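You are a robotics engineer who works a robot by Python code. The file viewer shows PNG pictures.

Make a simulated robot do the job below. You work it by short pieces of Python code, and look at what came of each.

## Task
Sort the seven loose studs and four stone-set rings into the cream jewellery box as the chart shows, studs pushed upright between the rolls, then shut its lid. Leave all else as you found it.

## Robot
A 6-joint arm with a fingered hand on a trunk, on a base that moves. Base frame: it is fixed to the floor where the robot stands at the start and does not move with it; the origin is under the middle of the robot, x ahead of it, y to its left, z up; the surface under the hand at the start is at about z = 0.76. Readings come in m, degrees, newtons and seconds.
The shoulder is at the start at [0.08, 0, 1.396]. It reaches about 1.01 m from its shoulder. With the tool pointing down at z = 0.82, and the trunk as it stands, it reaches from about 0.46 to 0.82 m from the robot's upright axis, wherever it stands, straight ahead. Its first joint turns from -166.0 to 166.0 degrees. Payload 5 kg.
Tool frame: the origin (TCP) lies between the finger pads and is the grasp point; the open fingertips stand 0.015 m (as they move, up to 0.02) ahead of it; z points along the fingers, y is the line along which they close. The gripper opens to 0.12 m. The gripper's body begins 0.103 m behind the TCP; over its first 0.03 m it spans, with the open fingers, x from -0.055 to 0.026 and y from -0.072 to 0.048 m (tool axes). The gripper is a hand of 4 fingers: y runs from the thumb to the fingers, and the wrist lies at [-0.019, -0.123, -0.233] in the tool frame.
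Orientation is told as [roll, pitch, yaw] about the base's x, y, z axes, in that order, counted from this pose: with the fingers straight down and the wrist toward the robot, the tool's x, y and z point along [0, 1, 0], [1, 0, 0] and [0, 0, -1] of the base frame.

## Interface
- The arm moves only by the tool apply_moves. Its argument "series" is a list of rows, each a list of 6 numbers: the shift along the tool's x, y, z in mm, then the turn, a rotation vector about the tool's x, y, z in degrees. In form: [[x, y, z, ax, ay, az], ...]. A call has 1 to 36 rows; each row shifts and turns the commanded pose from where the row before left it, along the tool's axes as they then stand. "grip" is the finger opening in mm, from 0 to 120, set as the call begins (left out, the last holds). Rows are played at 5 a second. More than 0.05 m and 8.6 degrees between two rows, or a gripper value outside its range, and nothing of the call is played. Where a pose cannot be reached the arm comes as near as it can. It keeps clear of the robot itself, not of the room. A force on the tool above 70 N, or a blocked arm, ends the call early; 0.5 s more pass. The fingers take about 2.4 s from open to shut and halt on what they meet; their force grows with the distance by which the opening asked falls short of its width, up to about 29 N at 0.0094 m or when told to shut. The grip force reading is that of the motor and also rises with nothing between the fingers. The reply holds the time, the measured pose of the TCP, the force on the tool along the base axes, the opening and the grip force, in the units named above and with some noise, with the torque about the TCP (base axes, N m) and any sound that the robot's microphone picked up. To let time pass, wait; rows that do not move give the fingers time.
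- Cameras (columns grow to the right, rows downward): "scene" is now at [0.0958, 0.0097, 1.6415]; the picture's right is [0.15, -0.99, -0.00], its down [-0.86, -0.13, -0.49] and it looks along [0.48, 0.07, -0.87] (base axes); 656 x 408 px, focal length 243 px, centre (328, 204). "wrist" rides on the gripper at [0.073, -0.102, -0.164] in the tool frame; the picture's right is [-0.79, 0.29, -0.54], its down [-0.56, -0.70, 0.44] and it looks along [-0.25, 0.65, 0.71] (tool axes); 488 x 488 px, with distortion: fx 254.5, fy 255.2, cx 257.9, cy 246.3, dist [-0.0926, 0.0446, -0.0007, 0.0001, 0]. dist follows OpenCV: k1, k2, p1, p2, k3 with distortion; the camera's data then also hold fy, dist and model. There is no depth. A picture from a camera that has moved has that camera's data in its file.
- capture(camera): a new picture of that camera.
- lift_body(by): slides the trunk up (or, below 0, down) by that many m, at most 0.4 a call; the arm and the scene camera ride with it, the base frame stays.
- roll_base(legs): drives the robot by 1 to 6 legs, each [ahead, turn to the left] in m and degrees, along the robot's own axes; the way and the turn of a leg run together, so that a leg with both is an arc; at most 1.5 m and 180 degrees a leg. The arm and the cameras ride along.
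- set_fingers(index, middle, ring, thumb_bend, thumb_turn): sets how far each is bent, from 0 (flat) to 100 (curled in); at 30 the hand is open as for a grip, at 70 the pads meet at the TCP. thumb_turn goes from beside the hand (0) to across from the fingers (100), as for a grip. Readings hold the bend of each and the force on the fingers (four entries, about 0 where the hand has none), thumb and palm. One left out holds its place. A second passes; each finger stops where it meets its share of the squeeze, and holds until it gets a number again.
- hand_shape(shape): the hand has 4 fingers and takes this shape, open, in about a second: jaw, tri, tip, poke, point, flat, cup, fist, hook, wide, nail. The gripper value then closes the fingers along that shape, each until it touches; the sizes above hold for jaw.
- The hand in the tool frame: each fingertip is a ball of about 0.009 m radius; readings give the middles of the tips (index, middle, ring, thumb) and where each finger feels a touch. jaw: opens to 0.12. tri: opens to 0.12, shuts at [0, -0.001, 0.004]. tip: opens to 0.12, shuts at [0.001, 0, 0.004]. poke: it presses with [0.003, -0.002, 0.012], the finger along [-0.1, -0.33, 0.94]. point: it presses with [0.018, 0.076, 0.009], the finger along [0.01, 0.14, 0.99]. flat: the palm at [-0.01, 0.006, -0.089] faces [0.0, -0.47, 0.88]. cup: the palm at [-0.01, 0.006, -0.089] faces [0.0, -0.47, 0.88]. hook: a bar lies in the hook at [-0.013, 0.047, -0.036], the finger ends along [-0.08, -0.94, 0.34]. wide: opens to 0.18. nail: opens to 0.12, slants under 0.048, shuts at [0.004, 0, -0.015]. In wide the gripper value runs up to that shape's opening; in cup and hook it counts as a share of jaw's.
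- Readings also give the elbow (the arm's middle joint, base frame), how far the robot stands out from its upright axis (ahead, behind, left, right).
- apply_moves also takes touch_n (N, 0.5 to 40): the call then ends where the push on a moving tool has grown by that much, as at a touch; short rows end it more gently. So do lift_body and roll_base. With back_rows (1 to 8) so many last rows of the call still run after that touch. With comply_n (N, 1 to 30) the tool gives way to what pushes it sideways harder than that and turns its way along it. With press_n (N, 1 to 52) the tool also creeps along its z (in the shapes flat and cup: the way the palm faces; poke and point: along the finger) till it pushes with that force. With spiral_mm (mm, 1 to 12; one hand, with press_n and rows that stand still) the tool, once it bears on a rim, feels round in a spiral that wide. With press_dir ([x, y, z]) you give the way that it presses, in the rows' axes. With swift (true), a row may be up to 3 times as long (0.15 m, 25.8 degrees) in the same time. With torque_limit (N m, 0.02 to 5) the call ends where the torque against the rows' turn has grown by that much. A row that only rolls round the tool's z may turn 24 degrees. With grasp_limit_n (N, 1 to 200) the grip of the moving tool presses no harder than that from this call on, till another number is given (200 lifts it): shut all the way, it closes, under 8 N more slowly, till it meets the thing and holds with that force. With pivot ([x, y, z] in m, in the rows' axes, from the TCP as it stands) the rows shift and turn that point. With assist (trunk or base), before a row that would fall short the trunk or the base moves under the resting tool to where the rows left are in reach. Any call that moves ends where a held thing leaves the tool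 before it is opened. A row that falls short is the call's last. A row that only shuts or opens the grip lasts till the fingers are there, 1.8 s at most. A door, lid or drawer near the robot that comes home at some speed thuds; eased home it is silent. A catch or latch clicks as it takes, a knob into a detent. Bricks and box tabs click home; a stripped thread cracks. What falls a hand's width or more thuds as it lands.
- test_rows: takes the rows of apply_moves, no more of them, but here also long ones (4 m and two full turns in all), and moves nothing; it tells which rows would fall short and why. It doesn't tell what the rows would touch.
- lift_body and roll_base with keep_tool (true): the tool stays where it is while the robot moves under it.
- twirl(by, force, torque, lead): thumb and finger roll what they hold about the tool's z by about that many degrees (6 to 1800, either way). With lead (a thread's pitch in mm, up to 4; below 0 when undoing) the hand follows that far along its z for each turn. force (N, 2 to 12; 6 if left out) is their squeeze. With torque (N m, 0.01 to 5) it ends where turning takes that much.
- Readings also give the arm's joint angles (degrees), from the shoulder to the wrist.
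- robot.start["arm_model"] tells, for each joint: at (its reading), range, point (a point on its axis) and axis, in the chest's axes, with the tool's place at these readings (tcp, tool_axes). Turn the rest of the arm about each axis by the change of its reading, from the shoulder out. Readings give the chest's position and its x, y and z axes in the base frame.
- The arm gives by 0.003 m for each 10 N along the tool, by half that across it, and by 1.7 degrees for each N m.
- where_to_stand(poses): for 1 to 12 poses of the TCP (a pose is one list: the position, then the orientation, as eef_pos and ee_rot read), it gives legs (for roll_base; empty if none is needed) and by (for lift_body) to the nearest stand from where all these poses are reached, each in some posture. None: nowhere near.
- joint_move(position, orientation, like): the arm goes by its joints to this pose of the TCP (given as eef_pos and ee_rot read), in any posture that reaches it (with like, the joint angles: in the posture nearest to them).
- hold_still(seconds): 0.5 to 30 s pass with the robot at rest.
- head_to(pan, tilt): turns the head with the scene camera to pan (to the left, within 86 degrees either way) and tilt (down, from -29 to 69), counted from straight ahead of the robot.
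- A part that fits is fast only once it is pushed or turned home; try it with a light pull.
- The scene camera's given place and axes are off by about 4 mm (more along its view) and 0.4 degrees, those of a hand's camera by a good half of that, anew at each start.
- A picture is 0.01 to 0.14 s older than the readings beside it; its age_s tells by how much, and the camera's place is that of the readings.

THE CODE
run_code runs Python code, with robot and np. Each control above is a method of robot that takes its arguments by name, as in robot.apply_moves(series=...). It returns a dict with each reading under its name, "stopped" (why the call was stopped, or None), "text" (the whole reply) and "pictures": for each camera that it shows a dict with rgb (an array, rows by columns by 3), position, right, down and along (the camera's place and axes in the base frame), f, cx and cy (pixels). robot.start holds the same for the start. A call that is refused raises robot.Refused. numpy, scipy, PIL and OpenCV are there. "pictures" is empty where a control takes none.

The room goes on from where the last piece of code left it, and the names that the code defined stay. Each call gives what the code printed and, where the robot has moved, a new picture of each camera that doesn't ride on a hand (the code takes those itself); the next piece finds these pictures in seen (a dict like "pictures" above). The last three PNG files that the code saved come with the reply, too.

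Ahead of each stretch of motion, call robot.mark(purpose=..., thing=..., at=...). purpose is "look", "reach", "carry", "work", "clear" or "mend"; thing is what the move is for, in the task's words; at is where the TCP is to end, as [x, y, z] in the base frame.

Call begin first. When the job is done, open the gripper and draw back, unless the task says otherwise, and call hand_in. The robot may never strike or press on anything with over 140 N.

Request:
begin()

```text
The code runs in /workdir/runs/start0.
clock: 0.0
eef_pos: [0.5252, -0.2473, 0.9084]
ee_rot: [-0.1, 0.0, 0.0]
ft_force: [0.5, 0.5, 0.7]
wrist_torque: [-0.01, 0.02, 0.01]
opening: 0.1199
finger_force: 0.1
shape: jaw
bend: [30.0, 30.0, 30.0, 30.0, 97.0]
finger forces: [0.0, 0.0, 0.0, 0.1, 0.0, 0.1]
fingertips: [[0.0081, 0.0686, 0.0042], [-0.0137, 0.0696, 0.0062], [-0.0365, 0.0694, 0.0001], [0.0006, -0.0688, 0.0017]]
joint angles: [39.7, 9.7, 0.0, 111.1, 22.6, -90.6, -33.3]
elbow: [0.1609, -0.0662, 1.0]
trunk travel left (down, up): [-0.675, 0.165]
robot x, y, heading: [0.0001, -0.0012, 0.1]
stands out: [0.617, 0.296, 0.338, 0.338]
chest position: [0.0008, 0.0004, 1.396]
chest axes: [[1.0, 0.0, -0.0001], [0.0, 1.0, 0.0001], [0.0001, -0.0001, 1.0]]
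head pan, tilt: [8.5, 60.7]
at 0 s; pictures: scene
```

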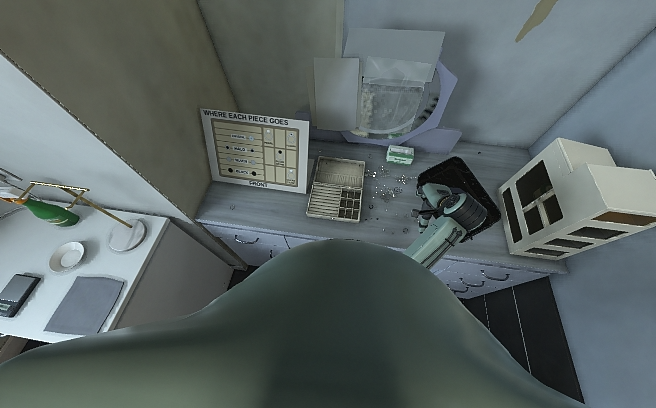

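```python
from PIL import Image
import cv2, pprint
st=robot.start
print({k:(v if k!='pictures' else None) for k,v in st.items()})
p=robot.capture(camera='scene'); 
print(p.keys())
ps=p['pictures']['scene']
print({k:v for k,v in ps.items() if k!='rgb'})
def crop(rgb,box,s,name):
    im=Image.fromarray(rgb).crop(box); im=im.resize((int(im.width*s),int(im.height*s)),Image.BICUBIC); im.save(name)
crop(ps['rgb'],(190,90,510,260),4,'a.png')
w=robot.capture(camera='wrist')['pictures']['wrist']
print({k:v for k,v in w.items() if k!='rgb'})
crop(w['rgb'],(0,0,488,488),2,'b.png')
```

```text
{'stopped': None, 'text': 'clock: 0.0\neef_pos: [0.5252, -0.2473, 0.9084]\nee_rot: [-0.1, 0.0, 0.0]\nft_force: [0.5, 0.5, 0.7]\nwrist_torque: [-0.01, 0.02, 0.01]\nopening: 0.1199\nfinger_force: 0.1\nshape: jaw\nbend: [30.0, 30.0, 30.0, 30.0, 97.0]\nfinger forces: [0.0, 0.0, 0.0, 0.1, 0.0, 0.1]\nfingertips: [[0.0081, 0.0686, 0.0042], [-0.0137, 0.0696, 0.0062], [-0.0365, 0.0694, 0.0001], [0.0006, -0.0688, 0.0017]]\njoint angles: [39.7, 9.7, 0.0, 111.1, 22.6, -90.6, -33.3]\nelbow: [0.1609, -0.0662, 1.0]\ntrunk travel left (down, up): [-0.675, 0.165]\nrobot x, y, heading: [0.0001, -0.0012, 0.1]\nstands out: [0.617, 0.296, 0.338, 0.338]\nchest position: [0.0008, 0.0004, 1.396]\nchest axes: [[1.0, 0.0, -0.0001], [0.0, 1.0, 0.0001], [0.0001, -0.0001, 1.0]]\nhead pan, tilt: [8.5, 60.7]', 'clock': 0.0, 'eef_pos': [0.5252, -0.2473, 0.9084], 'ee_rot': [-0.1, 0.0, 0.0], 'ft_force': [0.5, 0.5, 0.7], 'wrist_torque': [-0.01, 0.02, 0.01], 'opening': 0.1199, 'finger_force': 0.1, 'shape': 'jaw', 'bend': [30.0, 30.0, 30.0, 30.0, 97.0], 'finger forces': [0.0, 0.0, 0.0, 0.1, 0.0, 0.1], 'fingertips': [[0.0081, 0.0686, 0.0042], [-0.0137, 0.0696, 0.0062], [-0.0365, 0.0694, 0.0001], [0.0006, -0.0688, 0.0017]], 'joint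 angles': [39.7, 9.7, 0.0, 111.1, 22.6, -90.6, -33.3], 'elbow': [0.1609, -0.0662, 1.0], 'trunk travel left (down, up)': [-0.675, 0.165], 'robot x, y, heading': [0.0001, -0.0012, 0.1], 'stands out': [0.617, 0.296, 0.338, 0.338], 'chest position': [0.0008, 0.0004, 1.396], 'chest axes': [[1.0, 0.0, -0.0001], [0.0, 1.0, 0.0001], [0.0001, -0.0001, 1.0]], 'head pan, tilt': [8.5, 60.7], 'pictures': None, 'arm_model': {'at': [39.71, 9.66, 0.0, 111.13, 22.59, -90.63, -33.29], 'range': [[-164.0, 164.0], [-66.0, 124.0], [0.0, 0.0], [2.0, 147.0], [-164.0, 164.0], [-115.0, 115.0], [-172.0, 172.0]], 'point': [[0.0799, 0.0001, 0.1051], [0.0799, 0.0001, 0.0001], [0.0957, -0.013, -0.1203], [0.1619, -0.068, -0.3948], [0.249, -0.1403, -0.3723], [0.4017, -0.2672, -0.254], [0.4438, -0.2672, -0.3099]], 'axis': [[0.0001, -0.0001, -1.0], [-0.6389, -0.7693, 0.0], [0.0, 0.0, 0.0], [-0.6389, -0.7693, 0.0], [0.6608, -0.5489, 0.5119], [-0.4386, -0.8359, -0.33], [0.6017, -0.0004, -0.7987]], 'slides': [False, False, False, False, False, False, False], 'tcp': [0.5246, -0.2478, -0.487], 'tool_axes': [[0.0003, 1.0, -0.0003], [1.0, -0.0003, -0.0001], [-0.0001, -0.0003, -1.0]]}}
dict_keys(['stopped', 'text', 'taken', 'pictures'])
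{'position': array([0.0958, 0.0097, 1.6415]), 'right': array([ 1.482e-01, -9.890e-01, -1.000e-04]), 'down': array([-0.8627, -0.1293, -0.4889]), 'along': array([ 0.4835,  0.0725, -0.8723]), 'f': 242.6, 'cx': 328.0, 'cy': 204.0, 'age_s': 0.052}
{'position': array([ 0.4238, -0.176 ,  1.0728]), 'right': array([ 0.2888, -0.7893,  0.5418]), 'down': array([-0.6997, -0.5603, -0.4433]), 'along': array([ 0.6534, -0.251 , -0.7142]), 'f': 254.5, 'cx': 257.9, 'cy': 246.3, 'fy': 255.2, 'dist': array([-0.0926,  0.0446, -0.0007,  0.0001,  0.    ]), 'model': 'radial', 'age_s': 0.05}
at 0 s; pictures: a.png, b.png
```

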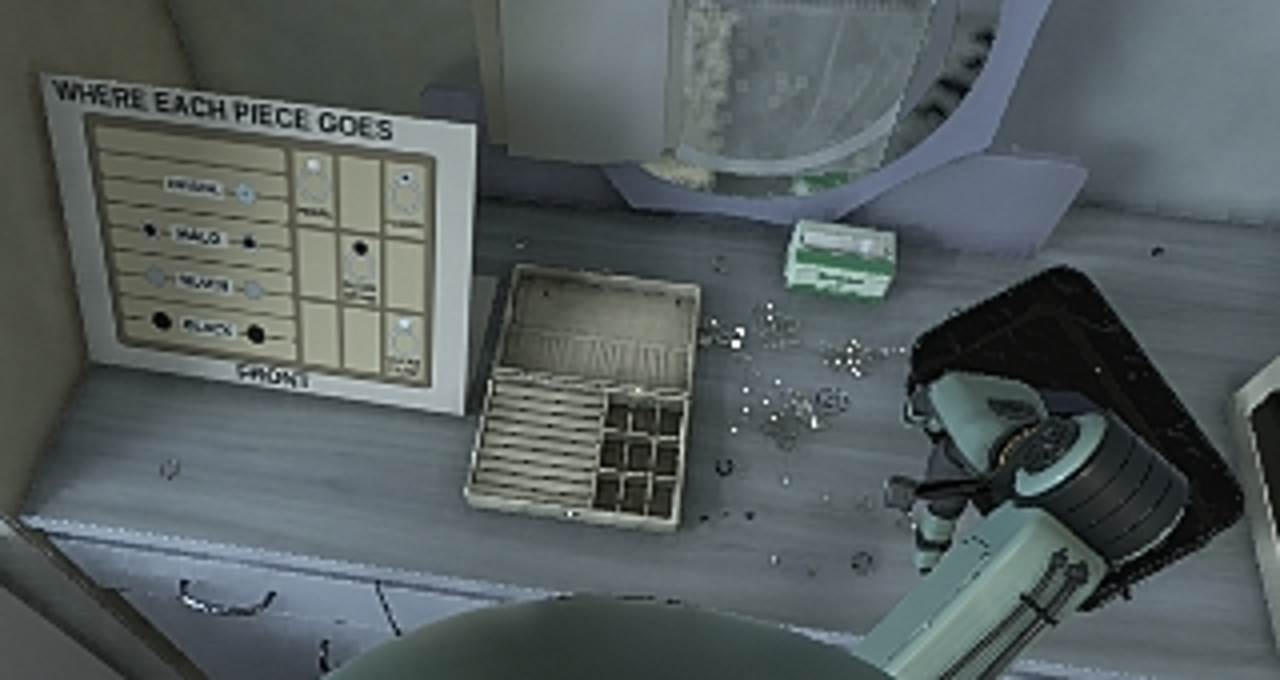

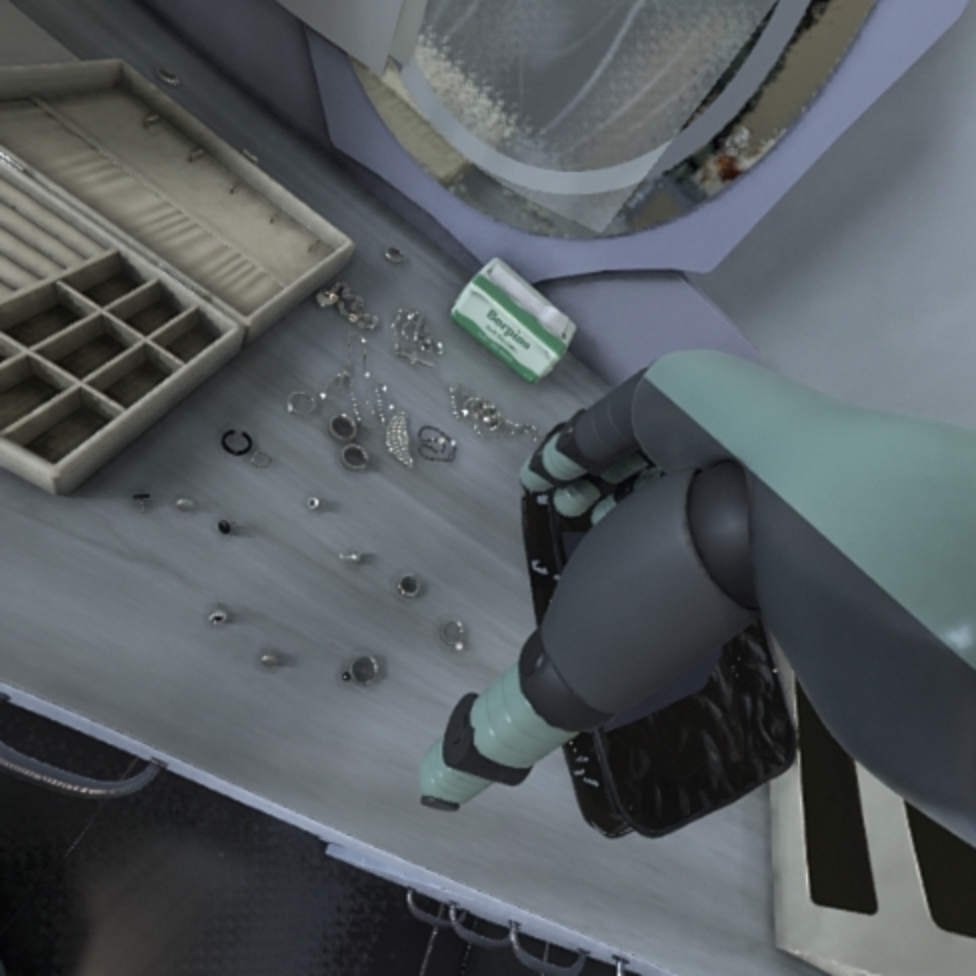

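```python
def avg(cam,n=8):
    L=[robot.capture(camera=cam)['pictures'][cam] for _ in range(n)]
    d=dict(L[-1]); d['rgb']=np.mean([l['rgb'].astype(np.float32) for l in L],0)
    return d
def crop(rgb,box,s,name,gain=1.0,grid=0):
    a=np.clip(np.asarray(rgb,np.float32)*gain,0,255)
    a=a[box[1]:box[3],box[0]:box[2]]
    a=cv2.resize(a,None,fx=s,fy=s,interpolation=cv2.INTER_LANCZOS4)
    a=np.clip(a,0,255).astype(np.uint8)
    if grid:
        for x in range((box[0]//grid+1)*grid,box[2],grid):
            X=int((x-box[0]+.5)*s); cv2.line(a,(X,0),(X,8),(255,255,0),1); cv2.putText(a,str(x),(X-12,20),0,0.4,(255,255,0),1)
        for y in range((box[1]//grid+1)*grid,box[3],grid):
            Y=int((y-box[1]+.5)*s); cv2.line(a,(0,Y),(8,Y),(255,255,0),1); cv2.putText(a,str(y),(10,Y+4),0,0.4,(255,255,0),1)
    Image.fromarray(a).save(name)
S0=avg('scene',12); W0=avg('wrist',12)
crop(S0['rgb'],(195,100,315,200),10,'a.png',1.4)
crop(W0['rgb'],(50,110,290,370),5,'b.png',1.4,20)
crop(S0['rgb'],(295,140,445,245),8,'c.png',1.4,10)
```

```text
at 0 s; pictures: a.png, b.png, c.png
```

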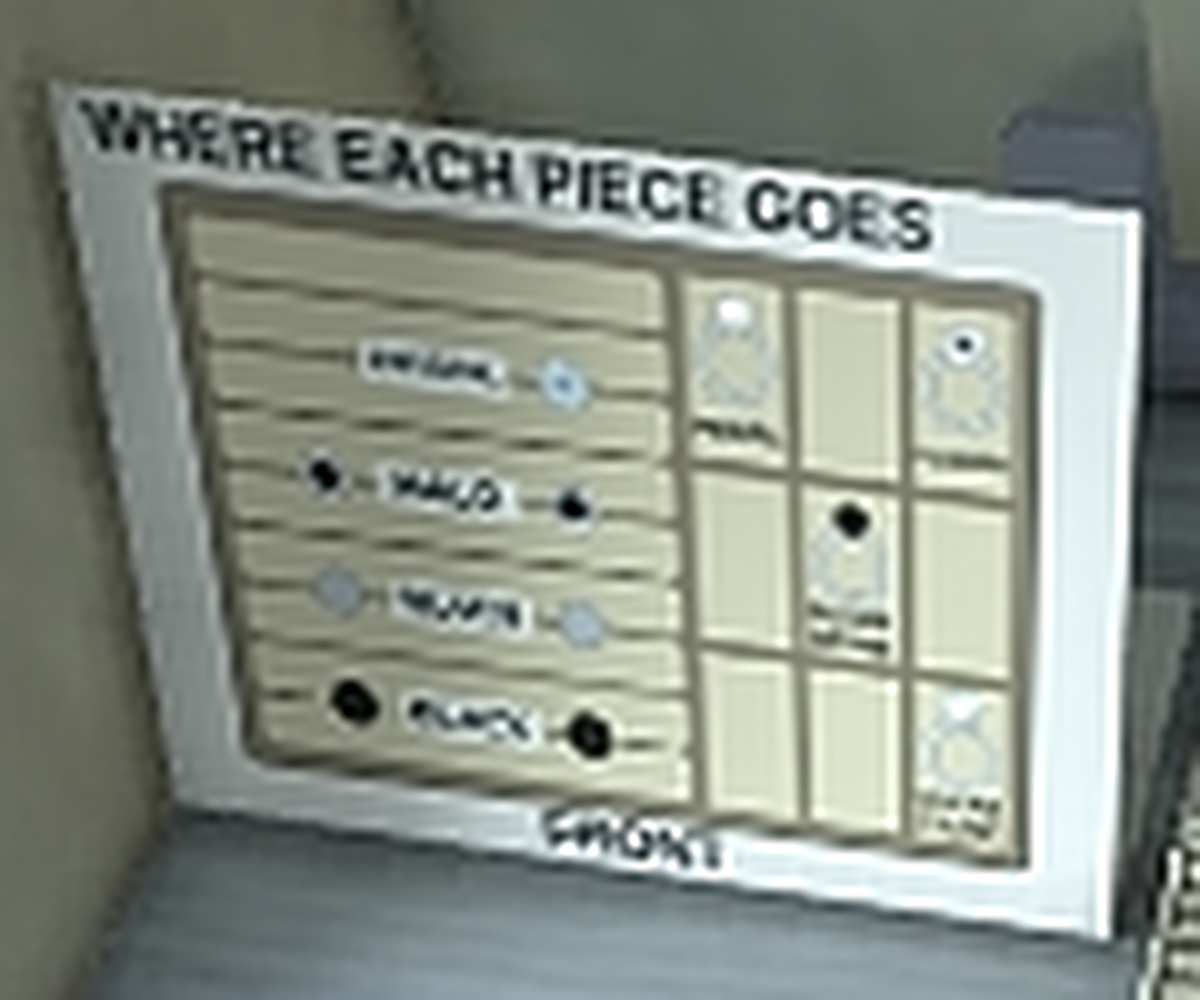

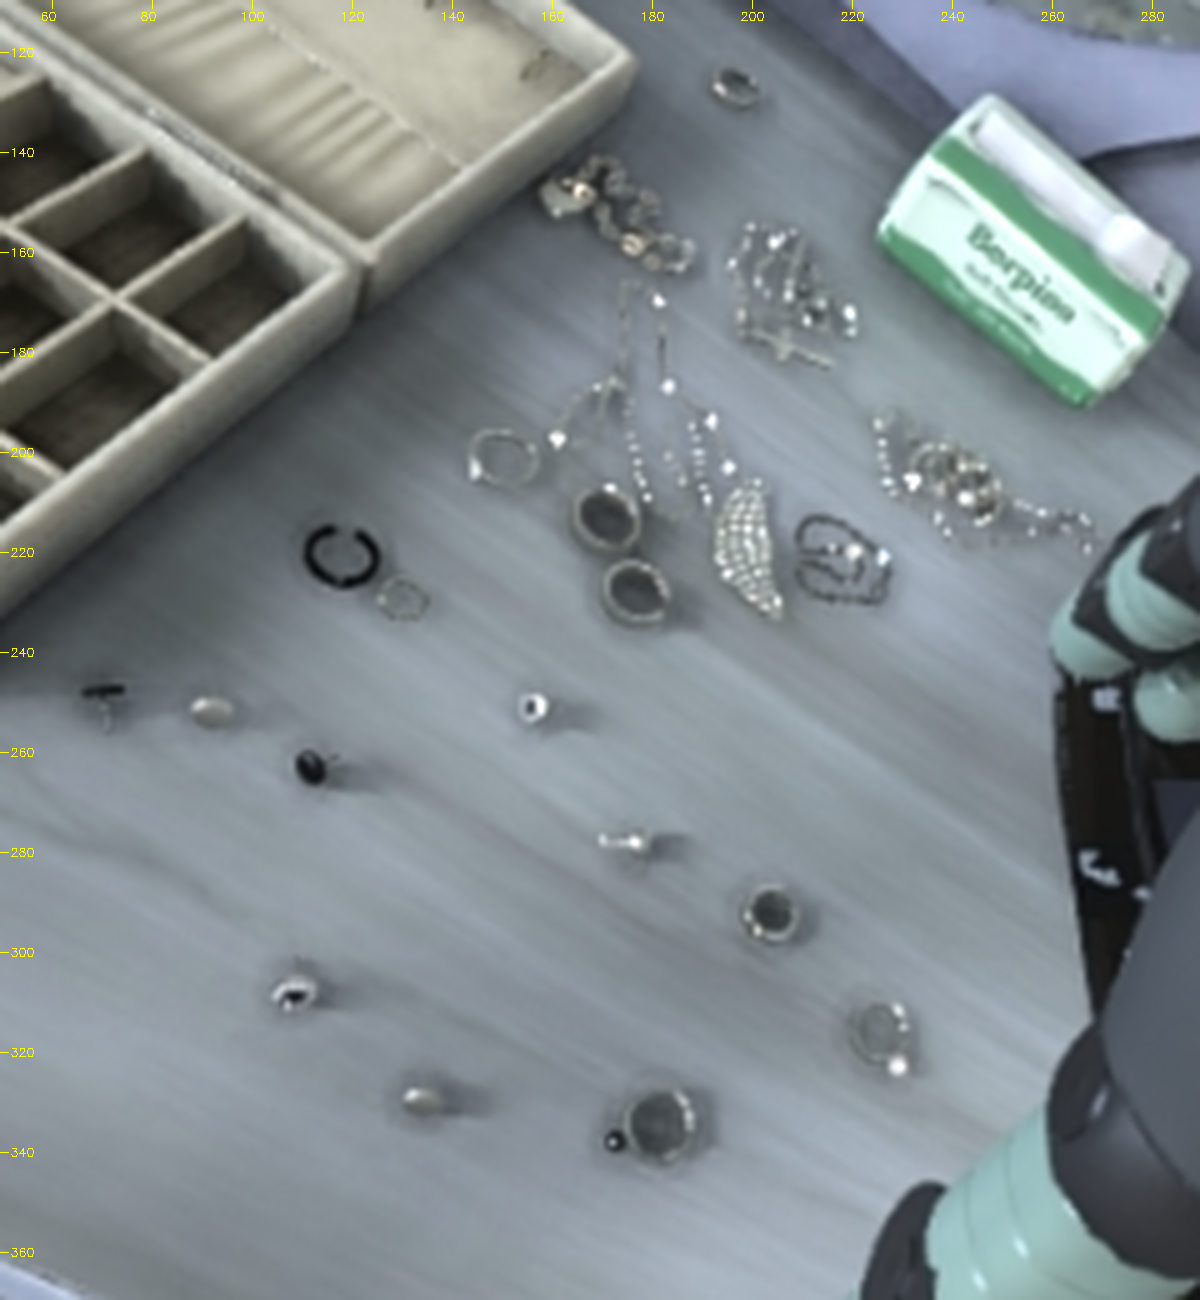

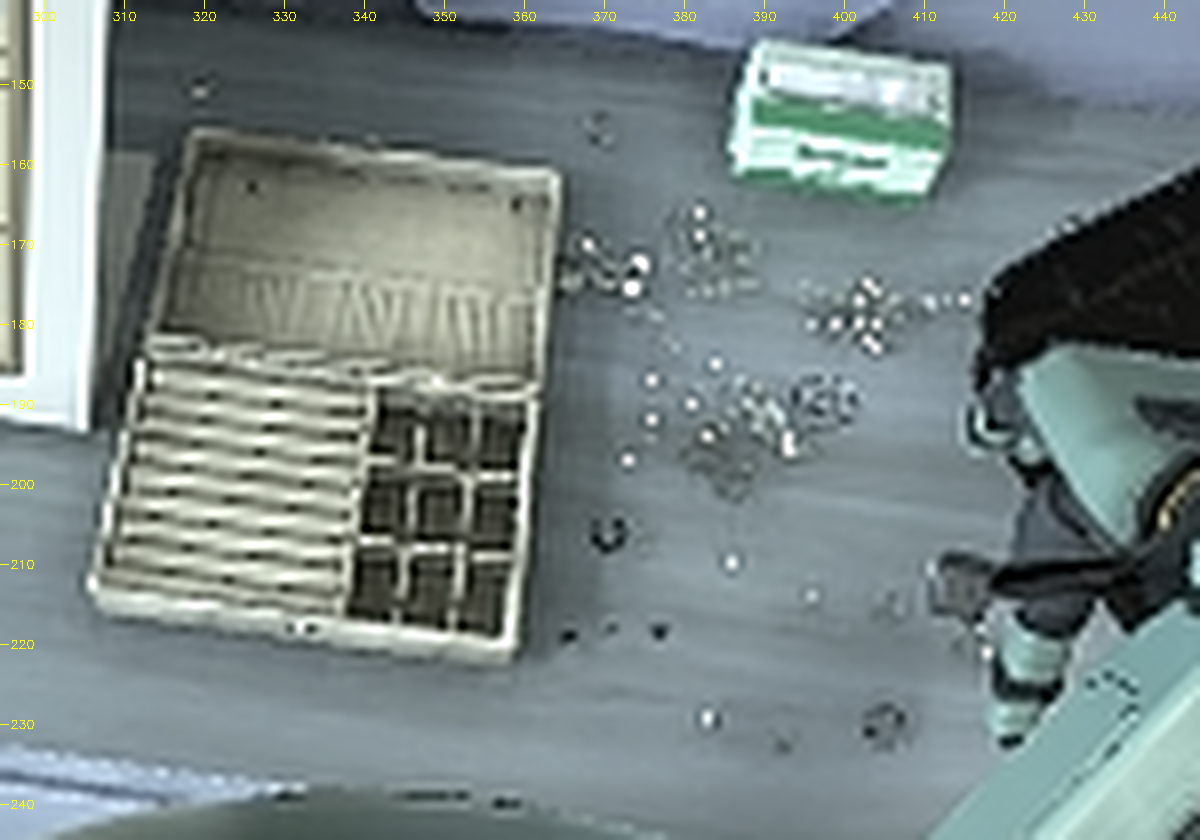

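```python
from scipy.spatial.transform import Rotation as Rot
np.set_printoptions(precision=4,suppress=True,linewidth=150)
def camR(c):
    M=np.array([c['right'],c['down'],c['along']],float).T
    U,_,Vt=np.linalg.svd(M); return U@Vt
def Kmat(c): return np.array([[c['f'],0,c['cx']],[0,c.get('fy',c['f']),c['cy']],[0,0,1.]])
def ray(c,u,v):
    if 'dist' in c:
        n=cv2.undistortPointsIter(np.array([[[u,v]]],float),Kmat(c),np.array(c['dist']),None,None,(3,50,1e-9))[0,0]
    else: n=[(u-c['cx'])/c['f'],(v-c['cy'])/c['f']]
    d=camR(c)@np.array([n[0],n[1],1.]); return d/np.linalg.norm(d)
def proj(c,P):
    P=np.atleast_2d(np.array(P,float)); q=(P-np.array(c['position']))@camR(c)
    uv,_=cv2.projectPoints(q,np.zeros(3),np.zeros(3),Kmat(c),np.array(c.get('dist',np.zeros(5)),float))
    return uv[:,0,:]
def onz(c,u,v,z):
    d=ray(c,u,v); o=np.array(c['position']); return o+d*(z-o[2])/d[2]
def tri(obs):
    A=np.zeros((3,3));b=np.zeros(3)
    for c,u,v in obs:
        d=ray(c,u,v);o=np.array(c['position']);M=np.eye(3)-np.outer(d,d);A+=M;b+=M@o
    P=np.linalg.solve(A,b); return P,[np.round(proj(c,P)[0]-[u,v],1) for c,u,v in obs]
pairs={'black1':((365.5,219),(70,248)),'silv1':((371,218),(92,251.5)),'black2':((377,218.5),(111.5,263)),'halo?':((386,210),(156,251)),'bez':((396,214),(176,278)),'halo2':((383,229.3),(108.5,308)),'silv2':((392.3,232.5),(134,329.5)),'ringblk':((405,230.3),(181.5,334.5)),'ringA':((406,215),(204,292)),'blackC':((370.5,206),(118,220.5)),'pearl':((417.8,221),(229,323))}
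for k,(s,w) in pairs.items():
    P,e=tri([(S0,*s),(W0,*w)]); print(k,P,e,onz(W0,*w,0.763))
def ortho(c,x0,x1,y0,y1,z,res,name=None,gain=1.4,grid=0.02):
    xs=np.arange(x1,x0,-res); ys=np.arange(y1,y0,-res)
    X,Y=np.meshgrid(xs,ys,indexing='ij'); P=np.stack([X.ravel(),Y.ravel(),np.full(X.size,z)],1)
    q=(P-np.array(c['position']))@camR(c); xn=q[:,0]/q[:,2]; yn=q[:,1]/q[:,2]
    k=np.array(c.get('dist',np.zeros(5))); r2=xn**2+yn**2; f=1+k[0]*r2+k[1]*r2**2+k[4]*r2**3
    xd=xn*f+2*k[2]*xn*yn+k[3]*(r2+2*xn**2); yd=yn*f+k[2]*(r2+2*yn**2)+2*k[3]*xn*yn
    u=(c['f']*xd+c['cx']).reshape(X.shape).astype(np.float32); v=(c.get('fy',c['f'])*yd+c['cy']).reshape(X.shape).astype(np.float32)
    a=cv2.remap(np.asarray(c['rgb'],np.float32),u,v,cv2.INTER_LANCZOS4); a=np.clip(a*gain,0,255).astype(np.uint8).copy()
    if grid:
        for x in np.arange(np.ceil(x0/grid)*grid,x1,grid):
            Yp=int(round((x1-x)/res)); cv2.line(a,(0,Yp),(10,Yp),(255,255,0),1); cv2.putText(a,'%.3f'%x,(12,Yp+4),0,0.4,(255,255,0),1)
            for y in np.arange(np.ceil(y0/grid)*grid,y1,grid):
                cv2.circle(a,(int(round((y1-y)/res)),Yp),1,(255,60,60),-1)
        for y in np.arange(np.ceil(y0/grid)*grid,y1,grid):
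            Xp=int(round((y1-y)/res)); cv2.line(a,(Xp,0),(Xp,10),(255,255,0),1); cv2.putText(a,'%.3f'%y,(Xp-20,22),0,0.4,(255,255,0),1)
    if name: Image.fromarray(a).save(name)
    return a
ortho(W0,0.42,0.80,-0.30,0.10,0.763,0.00035,'a.png')
ortho(S0,0.40,0.90,-0.45,0.60,0.763,0.0008,'b.png',grid=0.05);
```

```text
black1 [ 0.5432 -0.0771  0.7524] [array([-0. , -0.3]), array([-0.4,  0.8])] [ 0.5403 -0.08    0.763 ]
silv1 [ 0.5508 -0.0983  0.7554] [array([-0.1, -0.5]), array([-0.8,  1.8])] [ 0.55   -0.0994  0.763 ]
black2 [ 0.5531 -0.123   0.7524] [array([-0.1, -0.4]), array([-0.5,  1.3])] [ 0.5505 -0.1242  0.763 ]
halo? [ 0.5935 -0.1567  0.7619] [array([ 0.1, -0.6]), array([-1.1,  1.6])] [ 0.5957 -0.1566  0.763 ]
bez [ 0.5787 -0.1973  0.7615] [array([-0. , -0.1]), array([-0.1,  0.2])] [ 0.5782 -0.1972  0.763 ]
halo2 [ 0.5103 -0.1509  0.7448] [array([0. , 0.1]), array([-0. , -0.3])] [ 0.5052 -0.1525  0.763 ]
silv2 [ 0.5039 -0.1887  0.7409] [array([0., 0.]), array([-0. , -0.1])] [ 0.4986 -0.1879  0.763 ]
ringblk [ 0.5357 -0.2481  0.7095] [array([0.1, 0.1]), array([-0.2, -0.3])] [ 0.5191 -0.2379  0.763 ]
ringA [ 0.5953 -0.2445  0.7354] [array([-0.1, -0.3]), array([-0.1,  0.8])] [ 0.5823 -0.2386  0.763 ]
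blackC [ 0.6064 -0.0935  0.7537] [array([ 0.1, -0.4]), array([-0.7,  0.9])] [ 0.6029 -0.0957  0.763 ]
pearl [ 0.5661 -0.2898  0.752 ] [array([ 0.6, -0.2]), array([-1.9, -0.1])] [ 0.5625 -0.2884  0.763 ]
at 0 s; pictures: a.png, b.png
```

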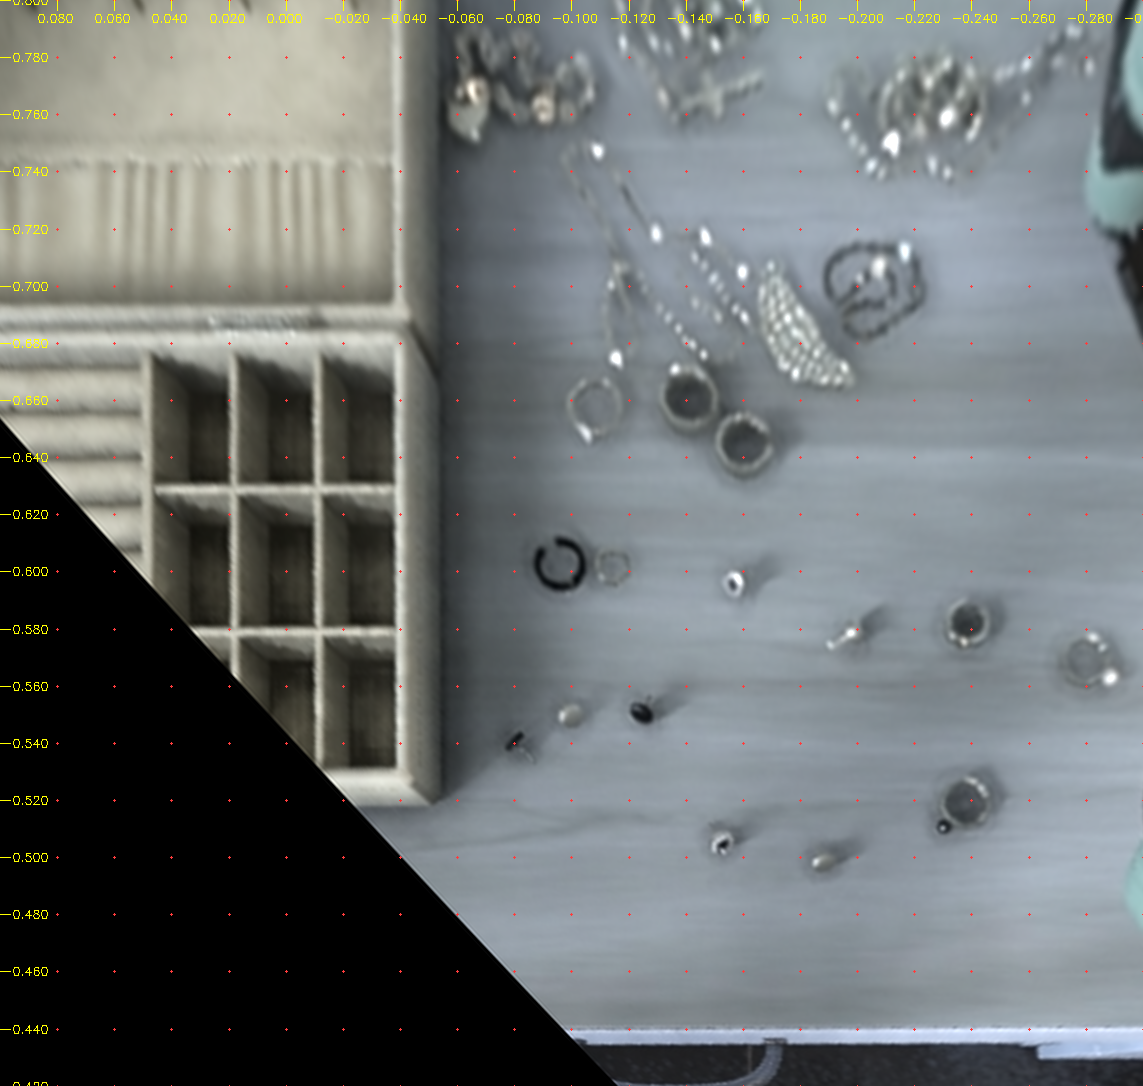

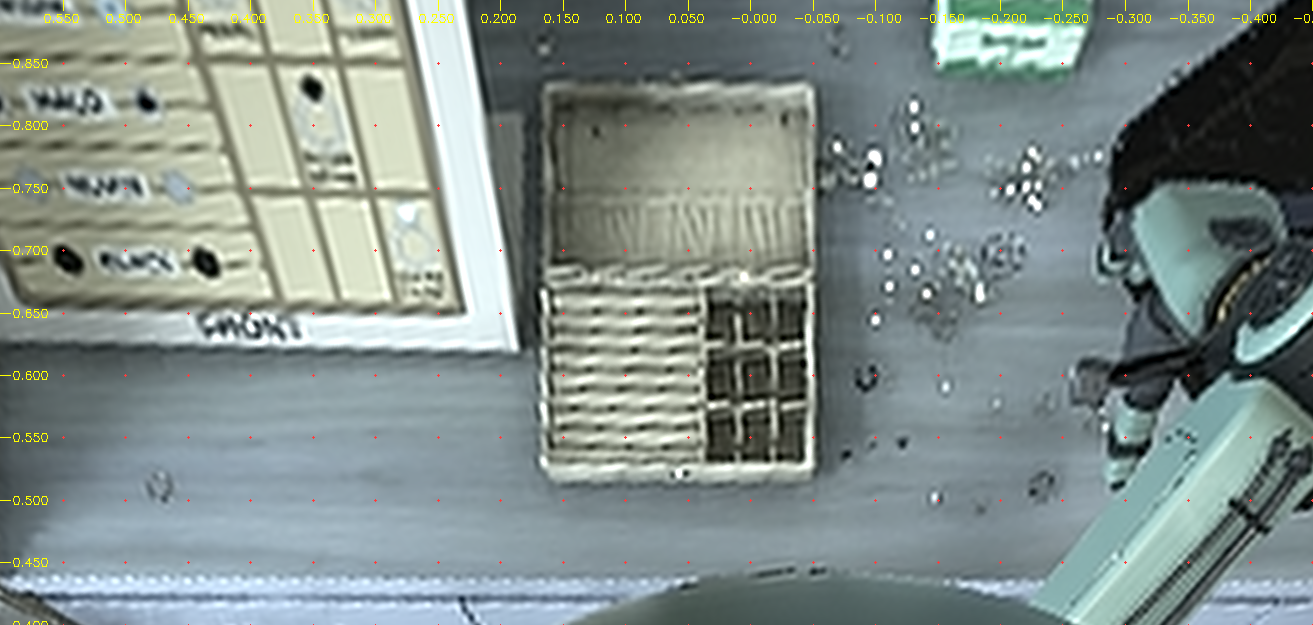

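```python
R0=np.array([[0,1,0],[1,0,0],[0,0,-1.]]).T
def Rof(rpy): return Rot.from_euler('xyz',rpy,degrees=True).as_matrix()@R0
def rpyof(R): return Rot.from_matrix(R@R0.T).as_euler('xyz',degrees=True)
last={}
def upd(r):
    global last
    last=r; return r
def pose(): return np.array(last['eef_pos']),Rof(last['ee_rot'])
def show(r=None,keys=('clock','eef_pos','ee_rot','ft_force','opening','finger_force','finger forces','fingertips','joint angles')):
    r=r or last
    print('stopped:',r.get('stopped'),{k:r.get(k) for k in keys})
for uv in [(417,180),(457,157),(500,215),(463,242),(417,190)]: print('tray',onz(S0,*uv,0.78))
for uv in [(500,190),(511,254),(557,138),(592,218),(655,168),(655,222)]: print('house',onz(S0,*uv,0.76),onz(S0,*uv,0.95))
robot.mark(purpose='reach',thing='pearl ring',at=[0.567,-0.282,0.76])
r=upd(robot.hand_shape(shape='nail')); print(r['text'])
W=avg('wrist',6); crop(W['rgb'],(0,0,488,488),2,'a.png',1.3)
```

```text
tray [ 0.7474 -0.2804  0.78  ]
tray [ 0.9039 -0.4648  0.78  ]
tray [ 0.625  -0.6014  0.78  ]
tray [ 0.4869 -0.4425  0.78  ]
tray [ 0.6955 -0.2789  0.78  ]
house [ 0.7624 -0.6389  0.76  ] [ 0.6187 -0.4991  0.95  ]
house [ 0.474  -0.6245  0.76  ] [ 0.3925 -0.4878  0.95  ]
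house [ 1.1188 -0.9749  0.76  ] [ 0.8983 -0.7626  0.95  ]
house [ 0.6782 -0.98    0.76  ] [ 0.5527 -0.7667  0.95  ]
house [ 0.9899 -1.3583  0.76  ] [ 0.7972 -1.0634  0.95  ]
house [ 0.6965 -1.2224  0.76  ] [ 0.5671 -0.9568  0.95  ]
clock: 0.9
eef_pos: [0.5251, -0.2473, 0.9085]
ee_rot: [-0.1, 0.0, 0.0]
ft_force: [0.1, 0.3, 0.3]
wrist_torque: [-0.02, -0.02, 0.0]
opening: 0.1158
finger_force: 0.2
shape: nail
bend: [32.0, 90.0, 94.0, 30.0, 97.0]
finger forces: [0.1, 0.1, 0.0, 0.0, 0.0, 0.0]
fingertips: [[0.0016, 0.0636, 0.0046], [-0.0116, -0.0044, -0.049], [-0.0324, -0.0074, -0.0625], [0.0001, -0.0701, 0.0019]]
joint angles: [39.7, 9.6, 0.0, 111.2, 22.6, -90.6, -33.3]
elbow: [0.1609, -0.0662, 1.0]
trunk travel left (down, up): [-0.675, 0.165]
robot x, y, heading: [0.0001, -0.0012, 0.1]
stands out: [0.601, 0.296, 0.338, 0.338]
chest position: [0.0007, 0.0004, 1.396]
chest axes: [[1.0, 0.0, 0.0], [0.0, 1.0, 0.0001], [0.0, -0.0001, 1.0]]
head pan, tilt: [8.5, 60.7]
at 1 s; pictures: scene, a.png
```

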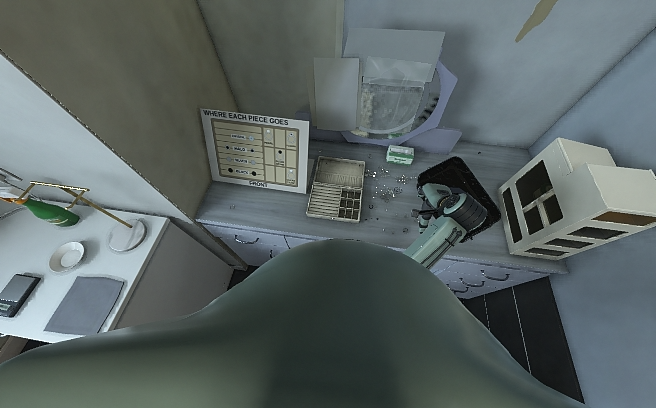

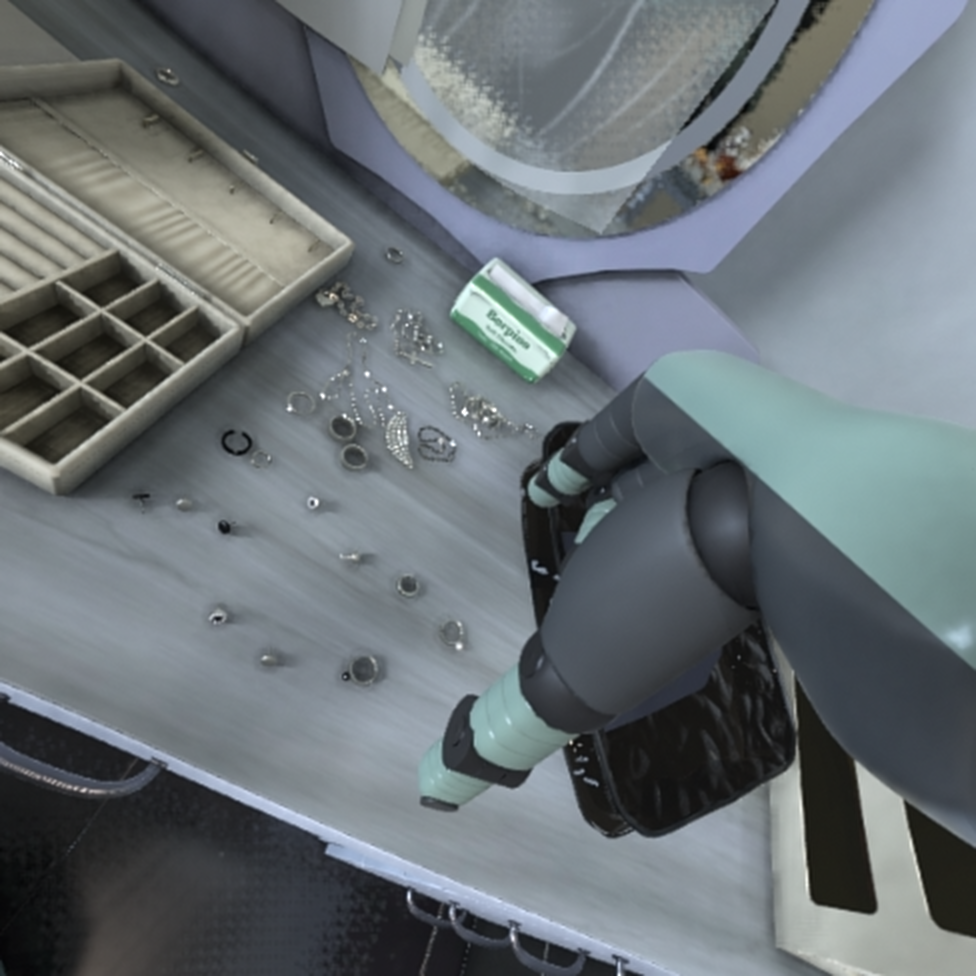

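```python
from scipy.spatial.transform import Slerp
cmd={'p':np.array([0.5251,-0.2473,0.9085]),'R':Rof([0,0,0])}
def rows_from(poses,p0=None,Rs=None):
    p=cmd['p'].copy() if p0 is None else p0; R=cmd['R'].copy() if Rs is None else Rs; rows=[]
    for q,Q in poses:
        rows.append([float(v) for v in list(R.T@(q-p)*1000)+list(Rot.from_matrix(R.T@Q).as_rotvec(degrees=True))]); p,R=q,Q
    return rows
def plan(wps,step=0.03,astep=7.0,ease=True,blend=0.03,p0=None,Rs=None):
    # wps: list of (pos, R); rounded polyline with eased ends
    P=[cmd['p'] if p0 is None else p0]+[np.array(w[0],float) for w in wps]; Q=[cmd['R'] if Rs is None else Rs]+[w[1] for w in wps]
    cost=[max(np.linalg.norm(P[i+1]-P[i])/step,np.degrees(Rot.from_matrix(Q[i].T@Q[i+1]).magnitude())/astep,1e-3) for i in range(len(wps))]
    T=np.concatenate([[0],np.cumsum(cost)]); sl=Slerp(T,Rot.from_matrix(np.array(Q))); P=np.array(P)
    def at(t): return np.array([np.interp(t,T,P[:,k]) for k in range(3)])
    tot=T[-1]
    if ease and tot>1.5:
        n=int(np.ceil(tot+1.5)); w=np.ones(n); 
        for i,f in enumerate([0.45,0.8]):
            if n>2*i+1: w[i]=min(w[i],f); w[-1-i]=min(w[-1-i],f)
        ts=np.cumsum(w)/w.sum()*tot
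    else:
        n=max(1,int(np.ceil(tot-1e-6))); ts=np.arange(1,n+1)/n*tot
    out=[]
    for t in ts:
        t=min(t,tot); h=min(0.6,t,tot-t) if blend else 0
        p=np.mean([at(t+s*h) for s in (-1,-.5,0,.5,1)],0)
        out.append((p,sl(t).as_matrix()))
    return out
def sync():
    cmd['p'],cmd['R']=pose()
def run(poses,still=0,**kw):
    rows=rows_from(poses)+[[0.]*6]*still
    while len(rows)>36:
        r=upd(robot.apply_moves(series=rows[:36],**kw)); rows=rows[36:]
        if r['stopped']: sync(); print('STOP',r['stopped']); return r
    r=upd(robot.apply_moves(series=rows,**kw))
    if r['stopped'] or any(k in kw for k in('press_n','comply_n')):
        sync()
        if r['stopped']: print('STOP',r['stopped'])
    elif poses: cmd['p'],cmd['R']=poses[-1][0].copy(),poses[-1][1].copy()
    for l in r['text'].split('\n'):
        if 'sound' in l or 'short' in l or 'hear' in l: print('  >>',l)
    return r
def go(wps,step=0.03,astep=7.0,still=0,ease=True,**kw):
    return run(plan(wps,step,astep,ease),still=still,**kw)
robot.mark(purpose='reach',thing='pearl ring',at=[0.564,-0.281,0.80])
r=go([([0.564,-0.281,0.80],Rof([0,0,0]))],step=0.02,grip=32,still=2); print(r['text'])
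W1=avg('wrist',10); crop(W1['rgb'],(0,0,488,488),2.4,'a.png',1.3,40)
ortho(W1,0.47,0.70,-0.33,-0.04,0.763,0.00025,'b.png');
```

```text
clock: 3.4
eef_pos: [0.563, -0.2807, 0.801]
ee_rot: [-0.1, 0.0, 0.0]
ft_force: [0.9, 0.1, 1.0]
mean force: [-0.1, 0.22, -0.01]
wrist_torque: [0.04, -0.05, 0.0]
opening: 0.0319
finger_force: 0.1
shape: nail
bend: [71.0, 93.0, 95.0, 48.0, 100.0]
finger forces: [0.0, 0.0, 0.0, 0.0, 0.0, 0.1]
fingertips: [[0.0042, 0.0243, -0.0144], [-0.0117, -0.0048, -0.0556], [-0.0329, -0.0074, -0.066], [0.0025, -0.0266, -0.0171]]
joint angles: [39.9, 12.9, 0.0, 87.9, 23.9, -72.3, -41.3]
elbow: [0.1786, -0.083, 1.0098]
joints allow a turn about the tool's z of: [170.0, -100.0]
trunk travel left (down, up): [-0.675, 0.165]
robot x, y, heading: [0.0001, -0.0012, 0.1]
stands out: [0.639, 0.296, 0.338, 0.356]
chest position: [0.0008, 0.0003, 1.396]
chest axes: [[1.0, 0.0, -0.0001], [0.0, 1.0, 0.0001], [0.0001, -0.0001, 1.0]]
head pan, tilt: [8.5, 60.7]
at 3 s; pictures: scene, a.png, b.png
```

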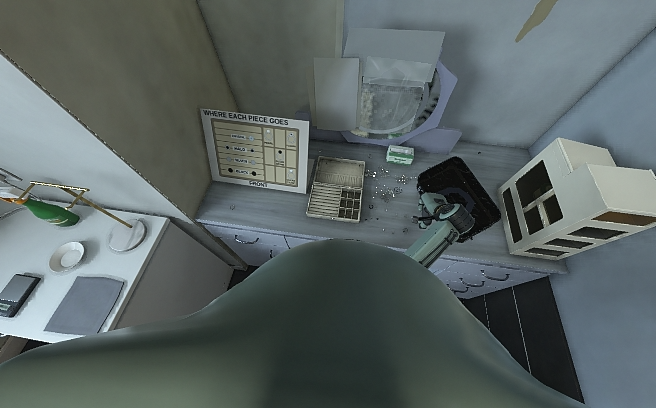

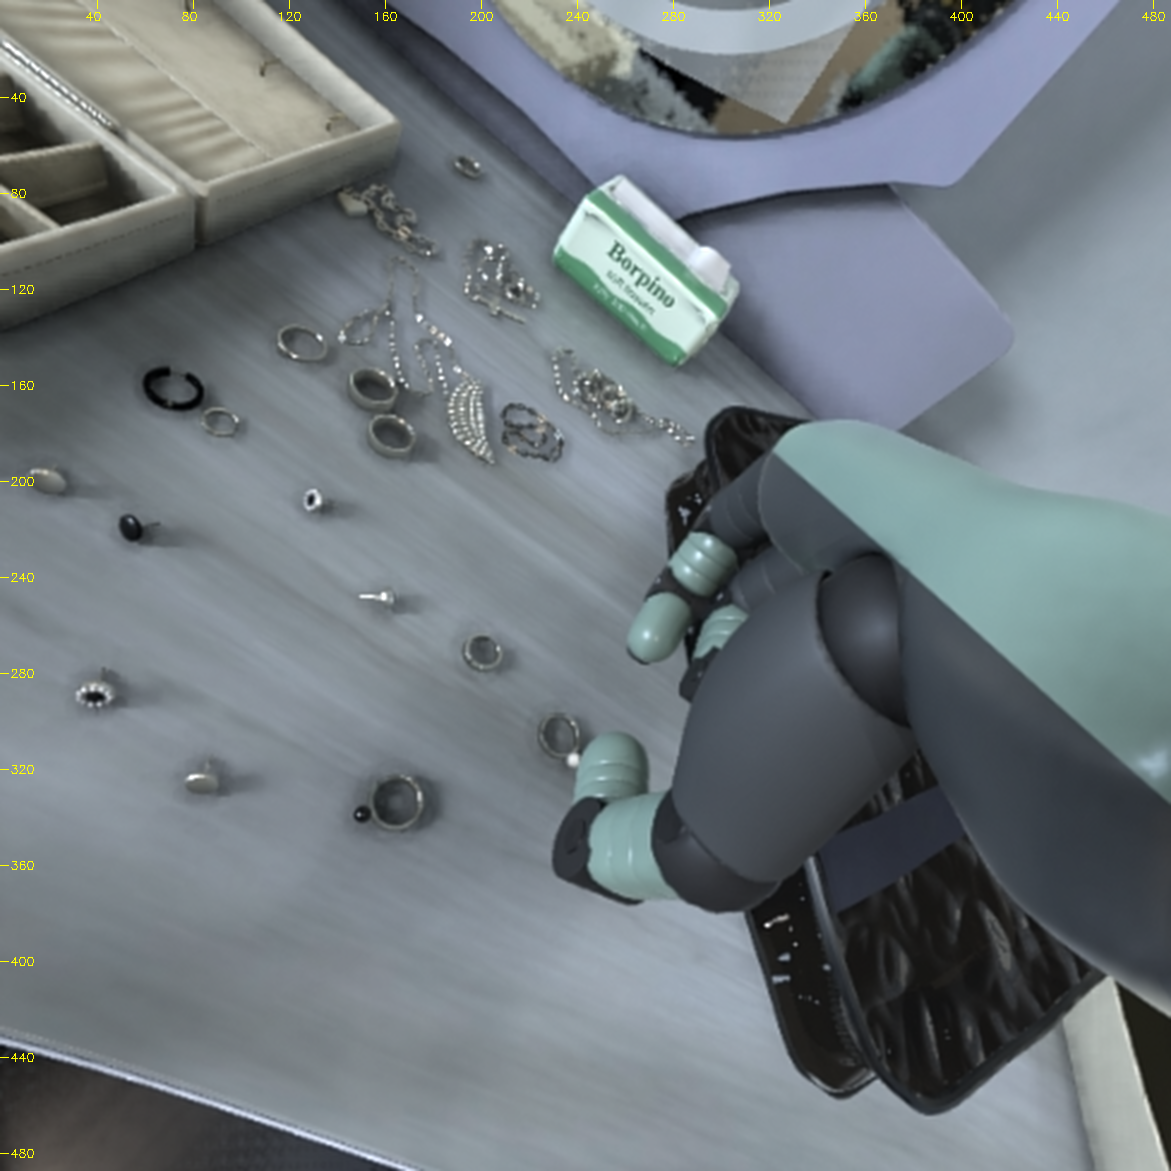

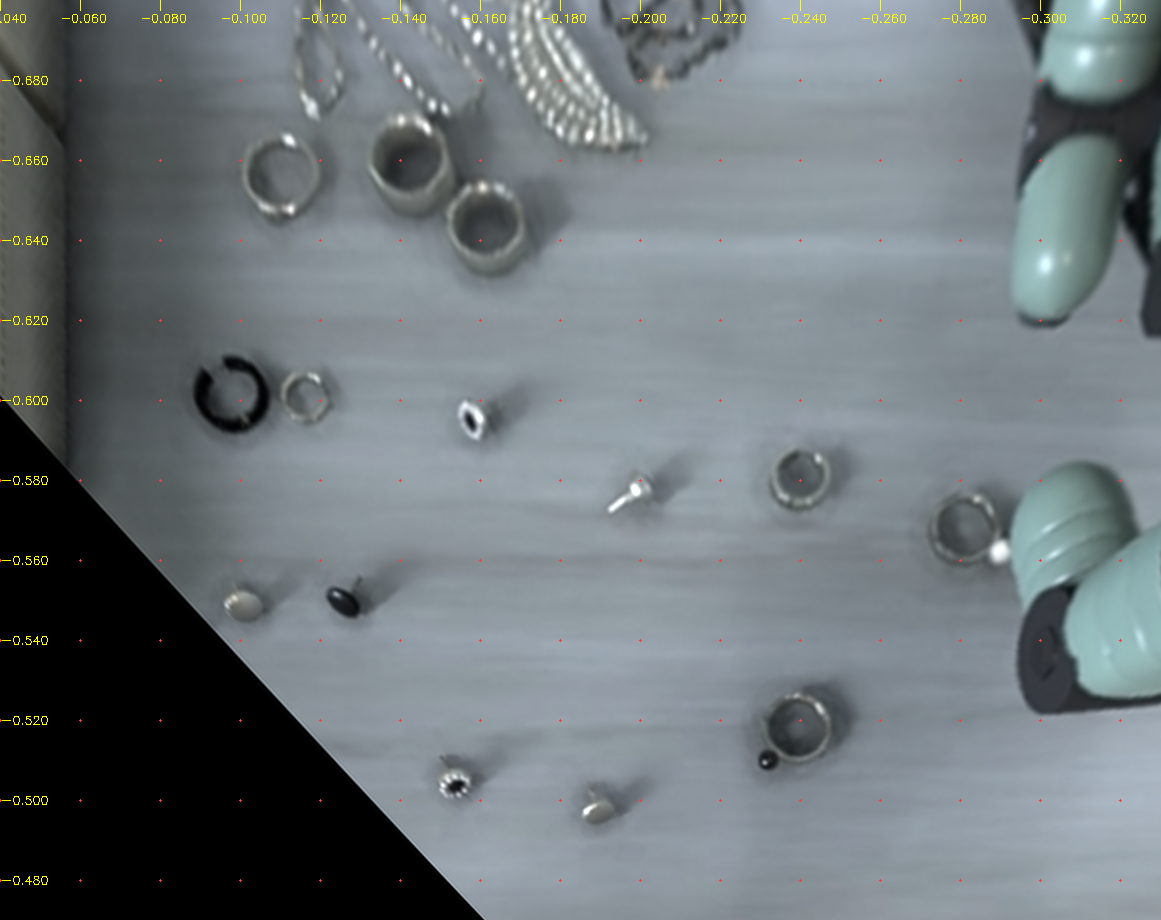

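```python
def tiles(items,name,half=16,s=9,gain=1.4,cols=4):
    T=[]
    for c,u,v,lab in items:
        a=cv2.getRectSubPix(np.asarray(c['rgb'],np.float32),(2*half+1,2*half+1),(float(round(u)),float(round(v))))
        a=np.clip(cv2.resize(a,None,fx=s,fy=s,interpolation=cv2.INTER_LANCZOS4)*gain,0,255).astype(np.uint8).copy()
        cv2.putText(a,'%s %d,%d'%(lab,round(u),round(v)),(4,14),0,0.45,(255,255,0),1); T.append(a)
    while len(T)%cols: T.append(np.zeros_like(T[0]))
    Image.fromarray(np.vstack([np.hstack(T[i:i+cols]) for i in range(0,len(T),cols)])).save(name)
S1=avg('scene',16)
tiles([(W1,125,142,'r1'),(W1,201,271,'r2'),(W1,194,69,'r3'),(W1,233,308,'pearl'),(W1,163,334,'blk'),(W1,155,161,'b1'),(W1,163,182,'b2'),(W0,84,38,'back'),(W0,125,78,'back2'),(W0,197,127,'r3'),(S1,232,207,'left'),(S1,479,153,'right')],'a.png')
crop(S1['rgb'],(180,130,380,250),6,'b.png',1.5,20)
crop(S1['rgb'],(380,130,580,280),6,'c.png',1.5,20)
```

```text
at 3 s; pictures: a.png, b.png, c.png
```

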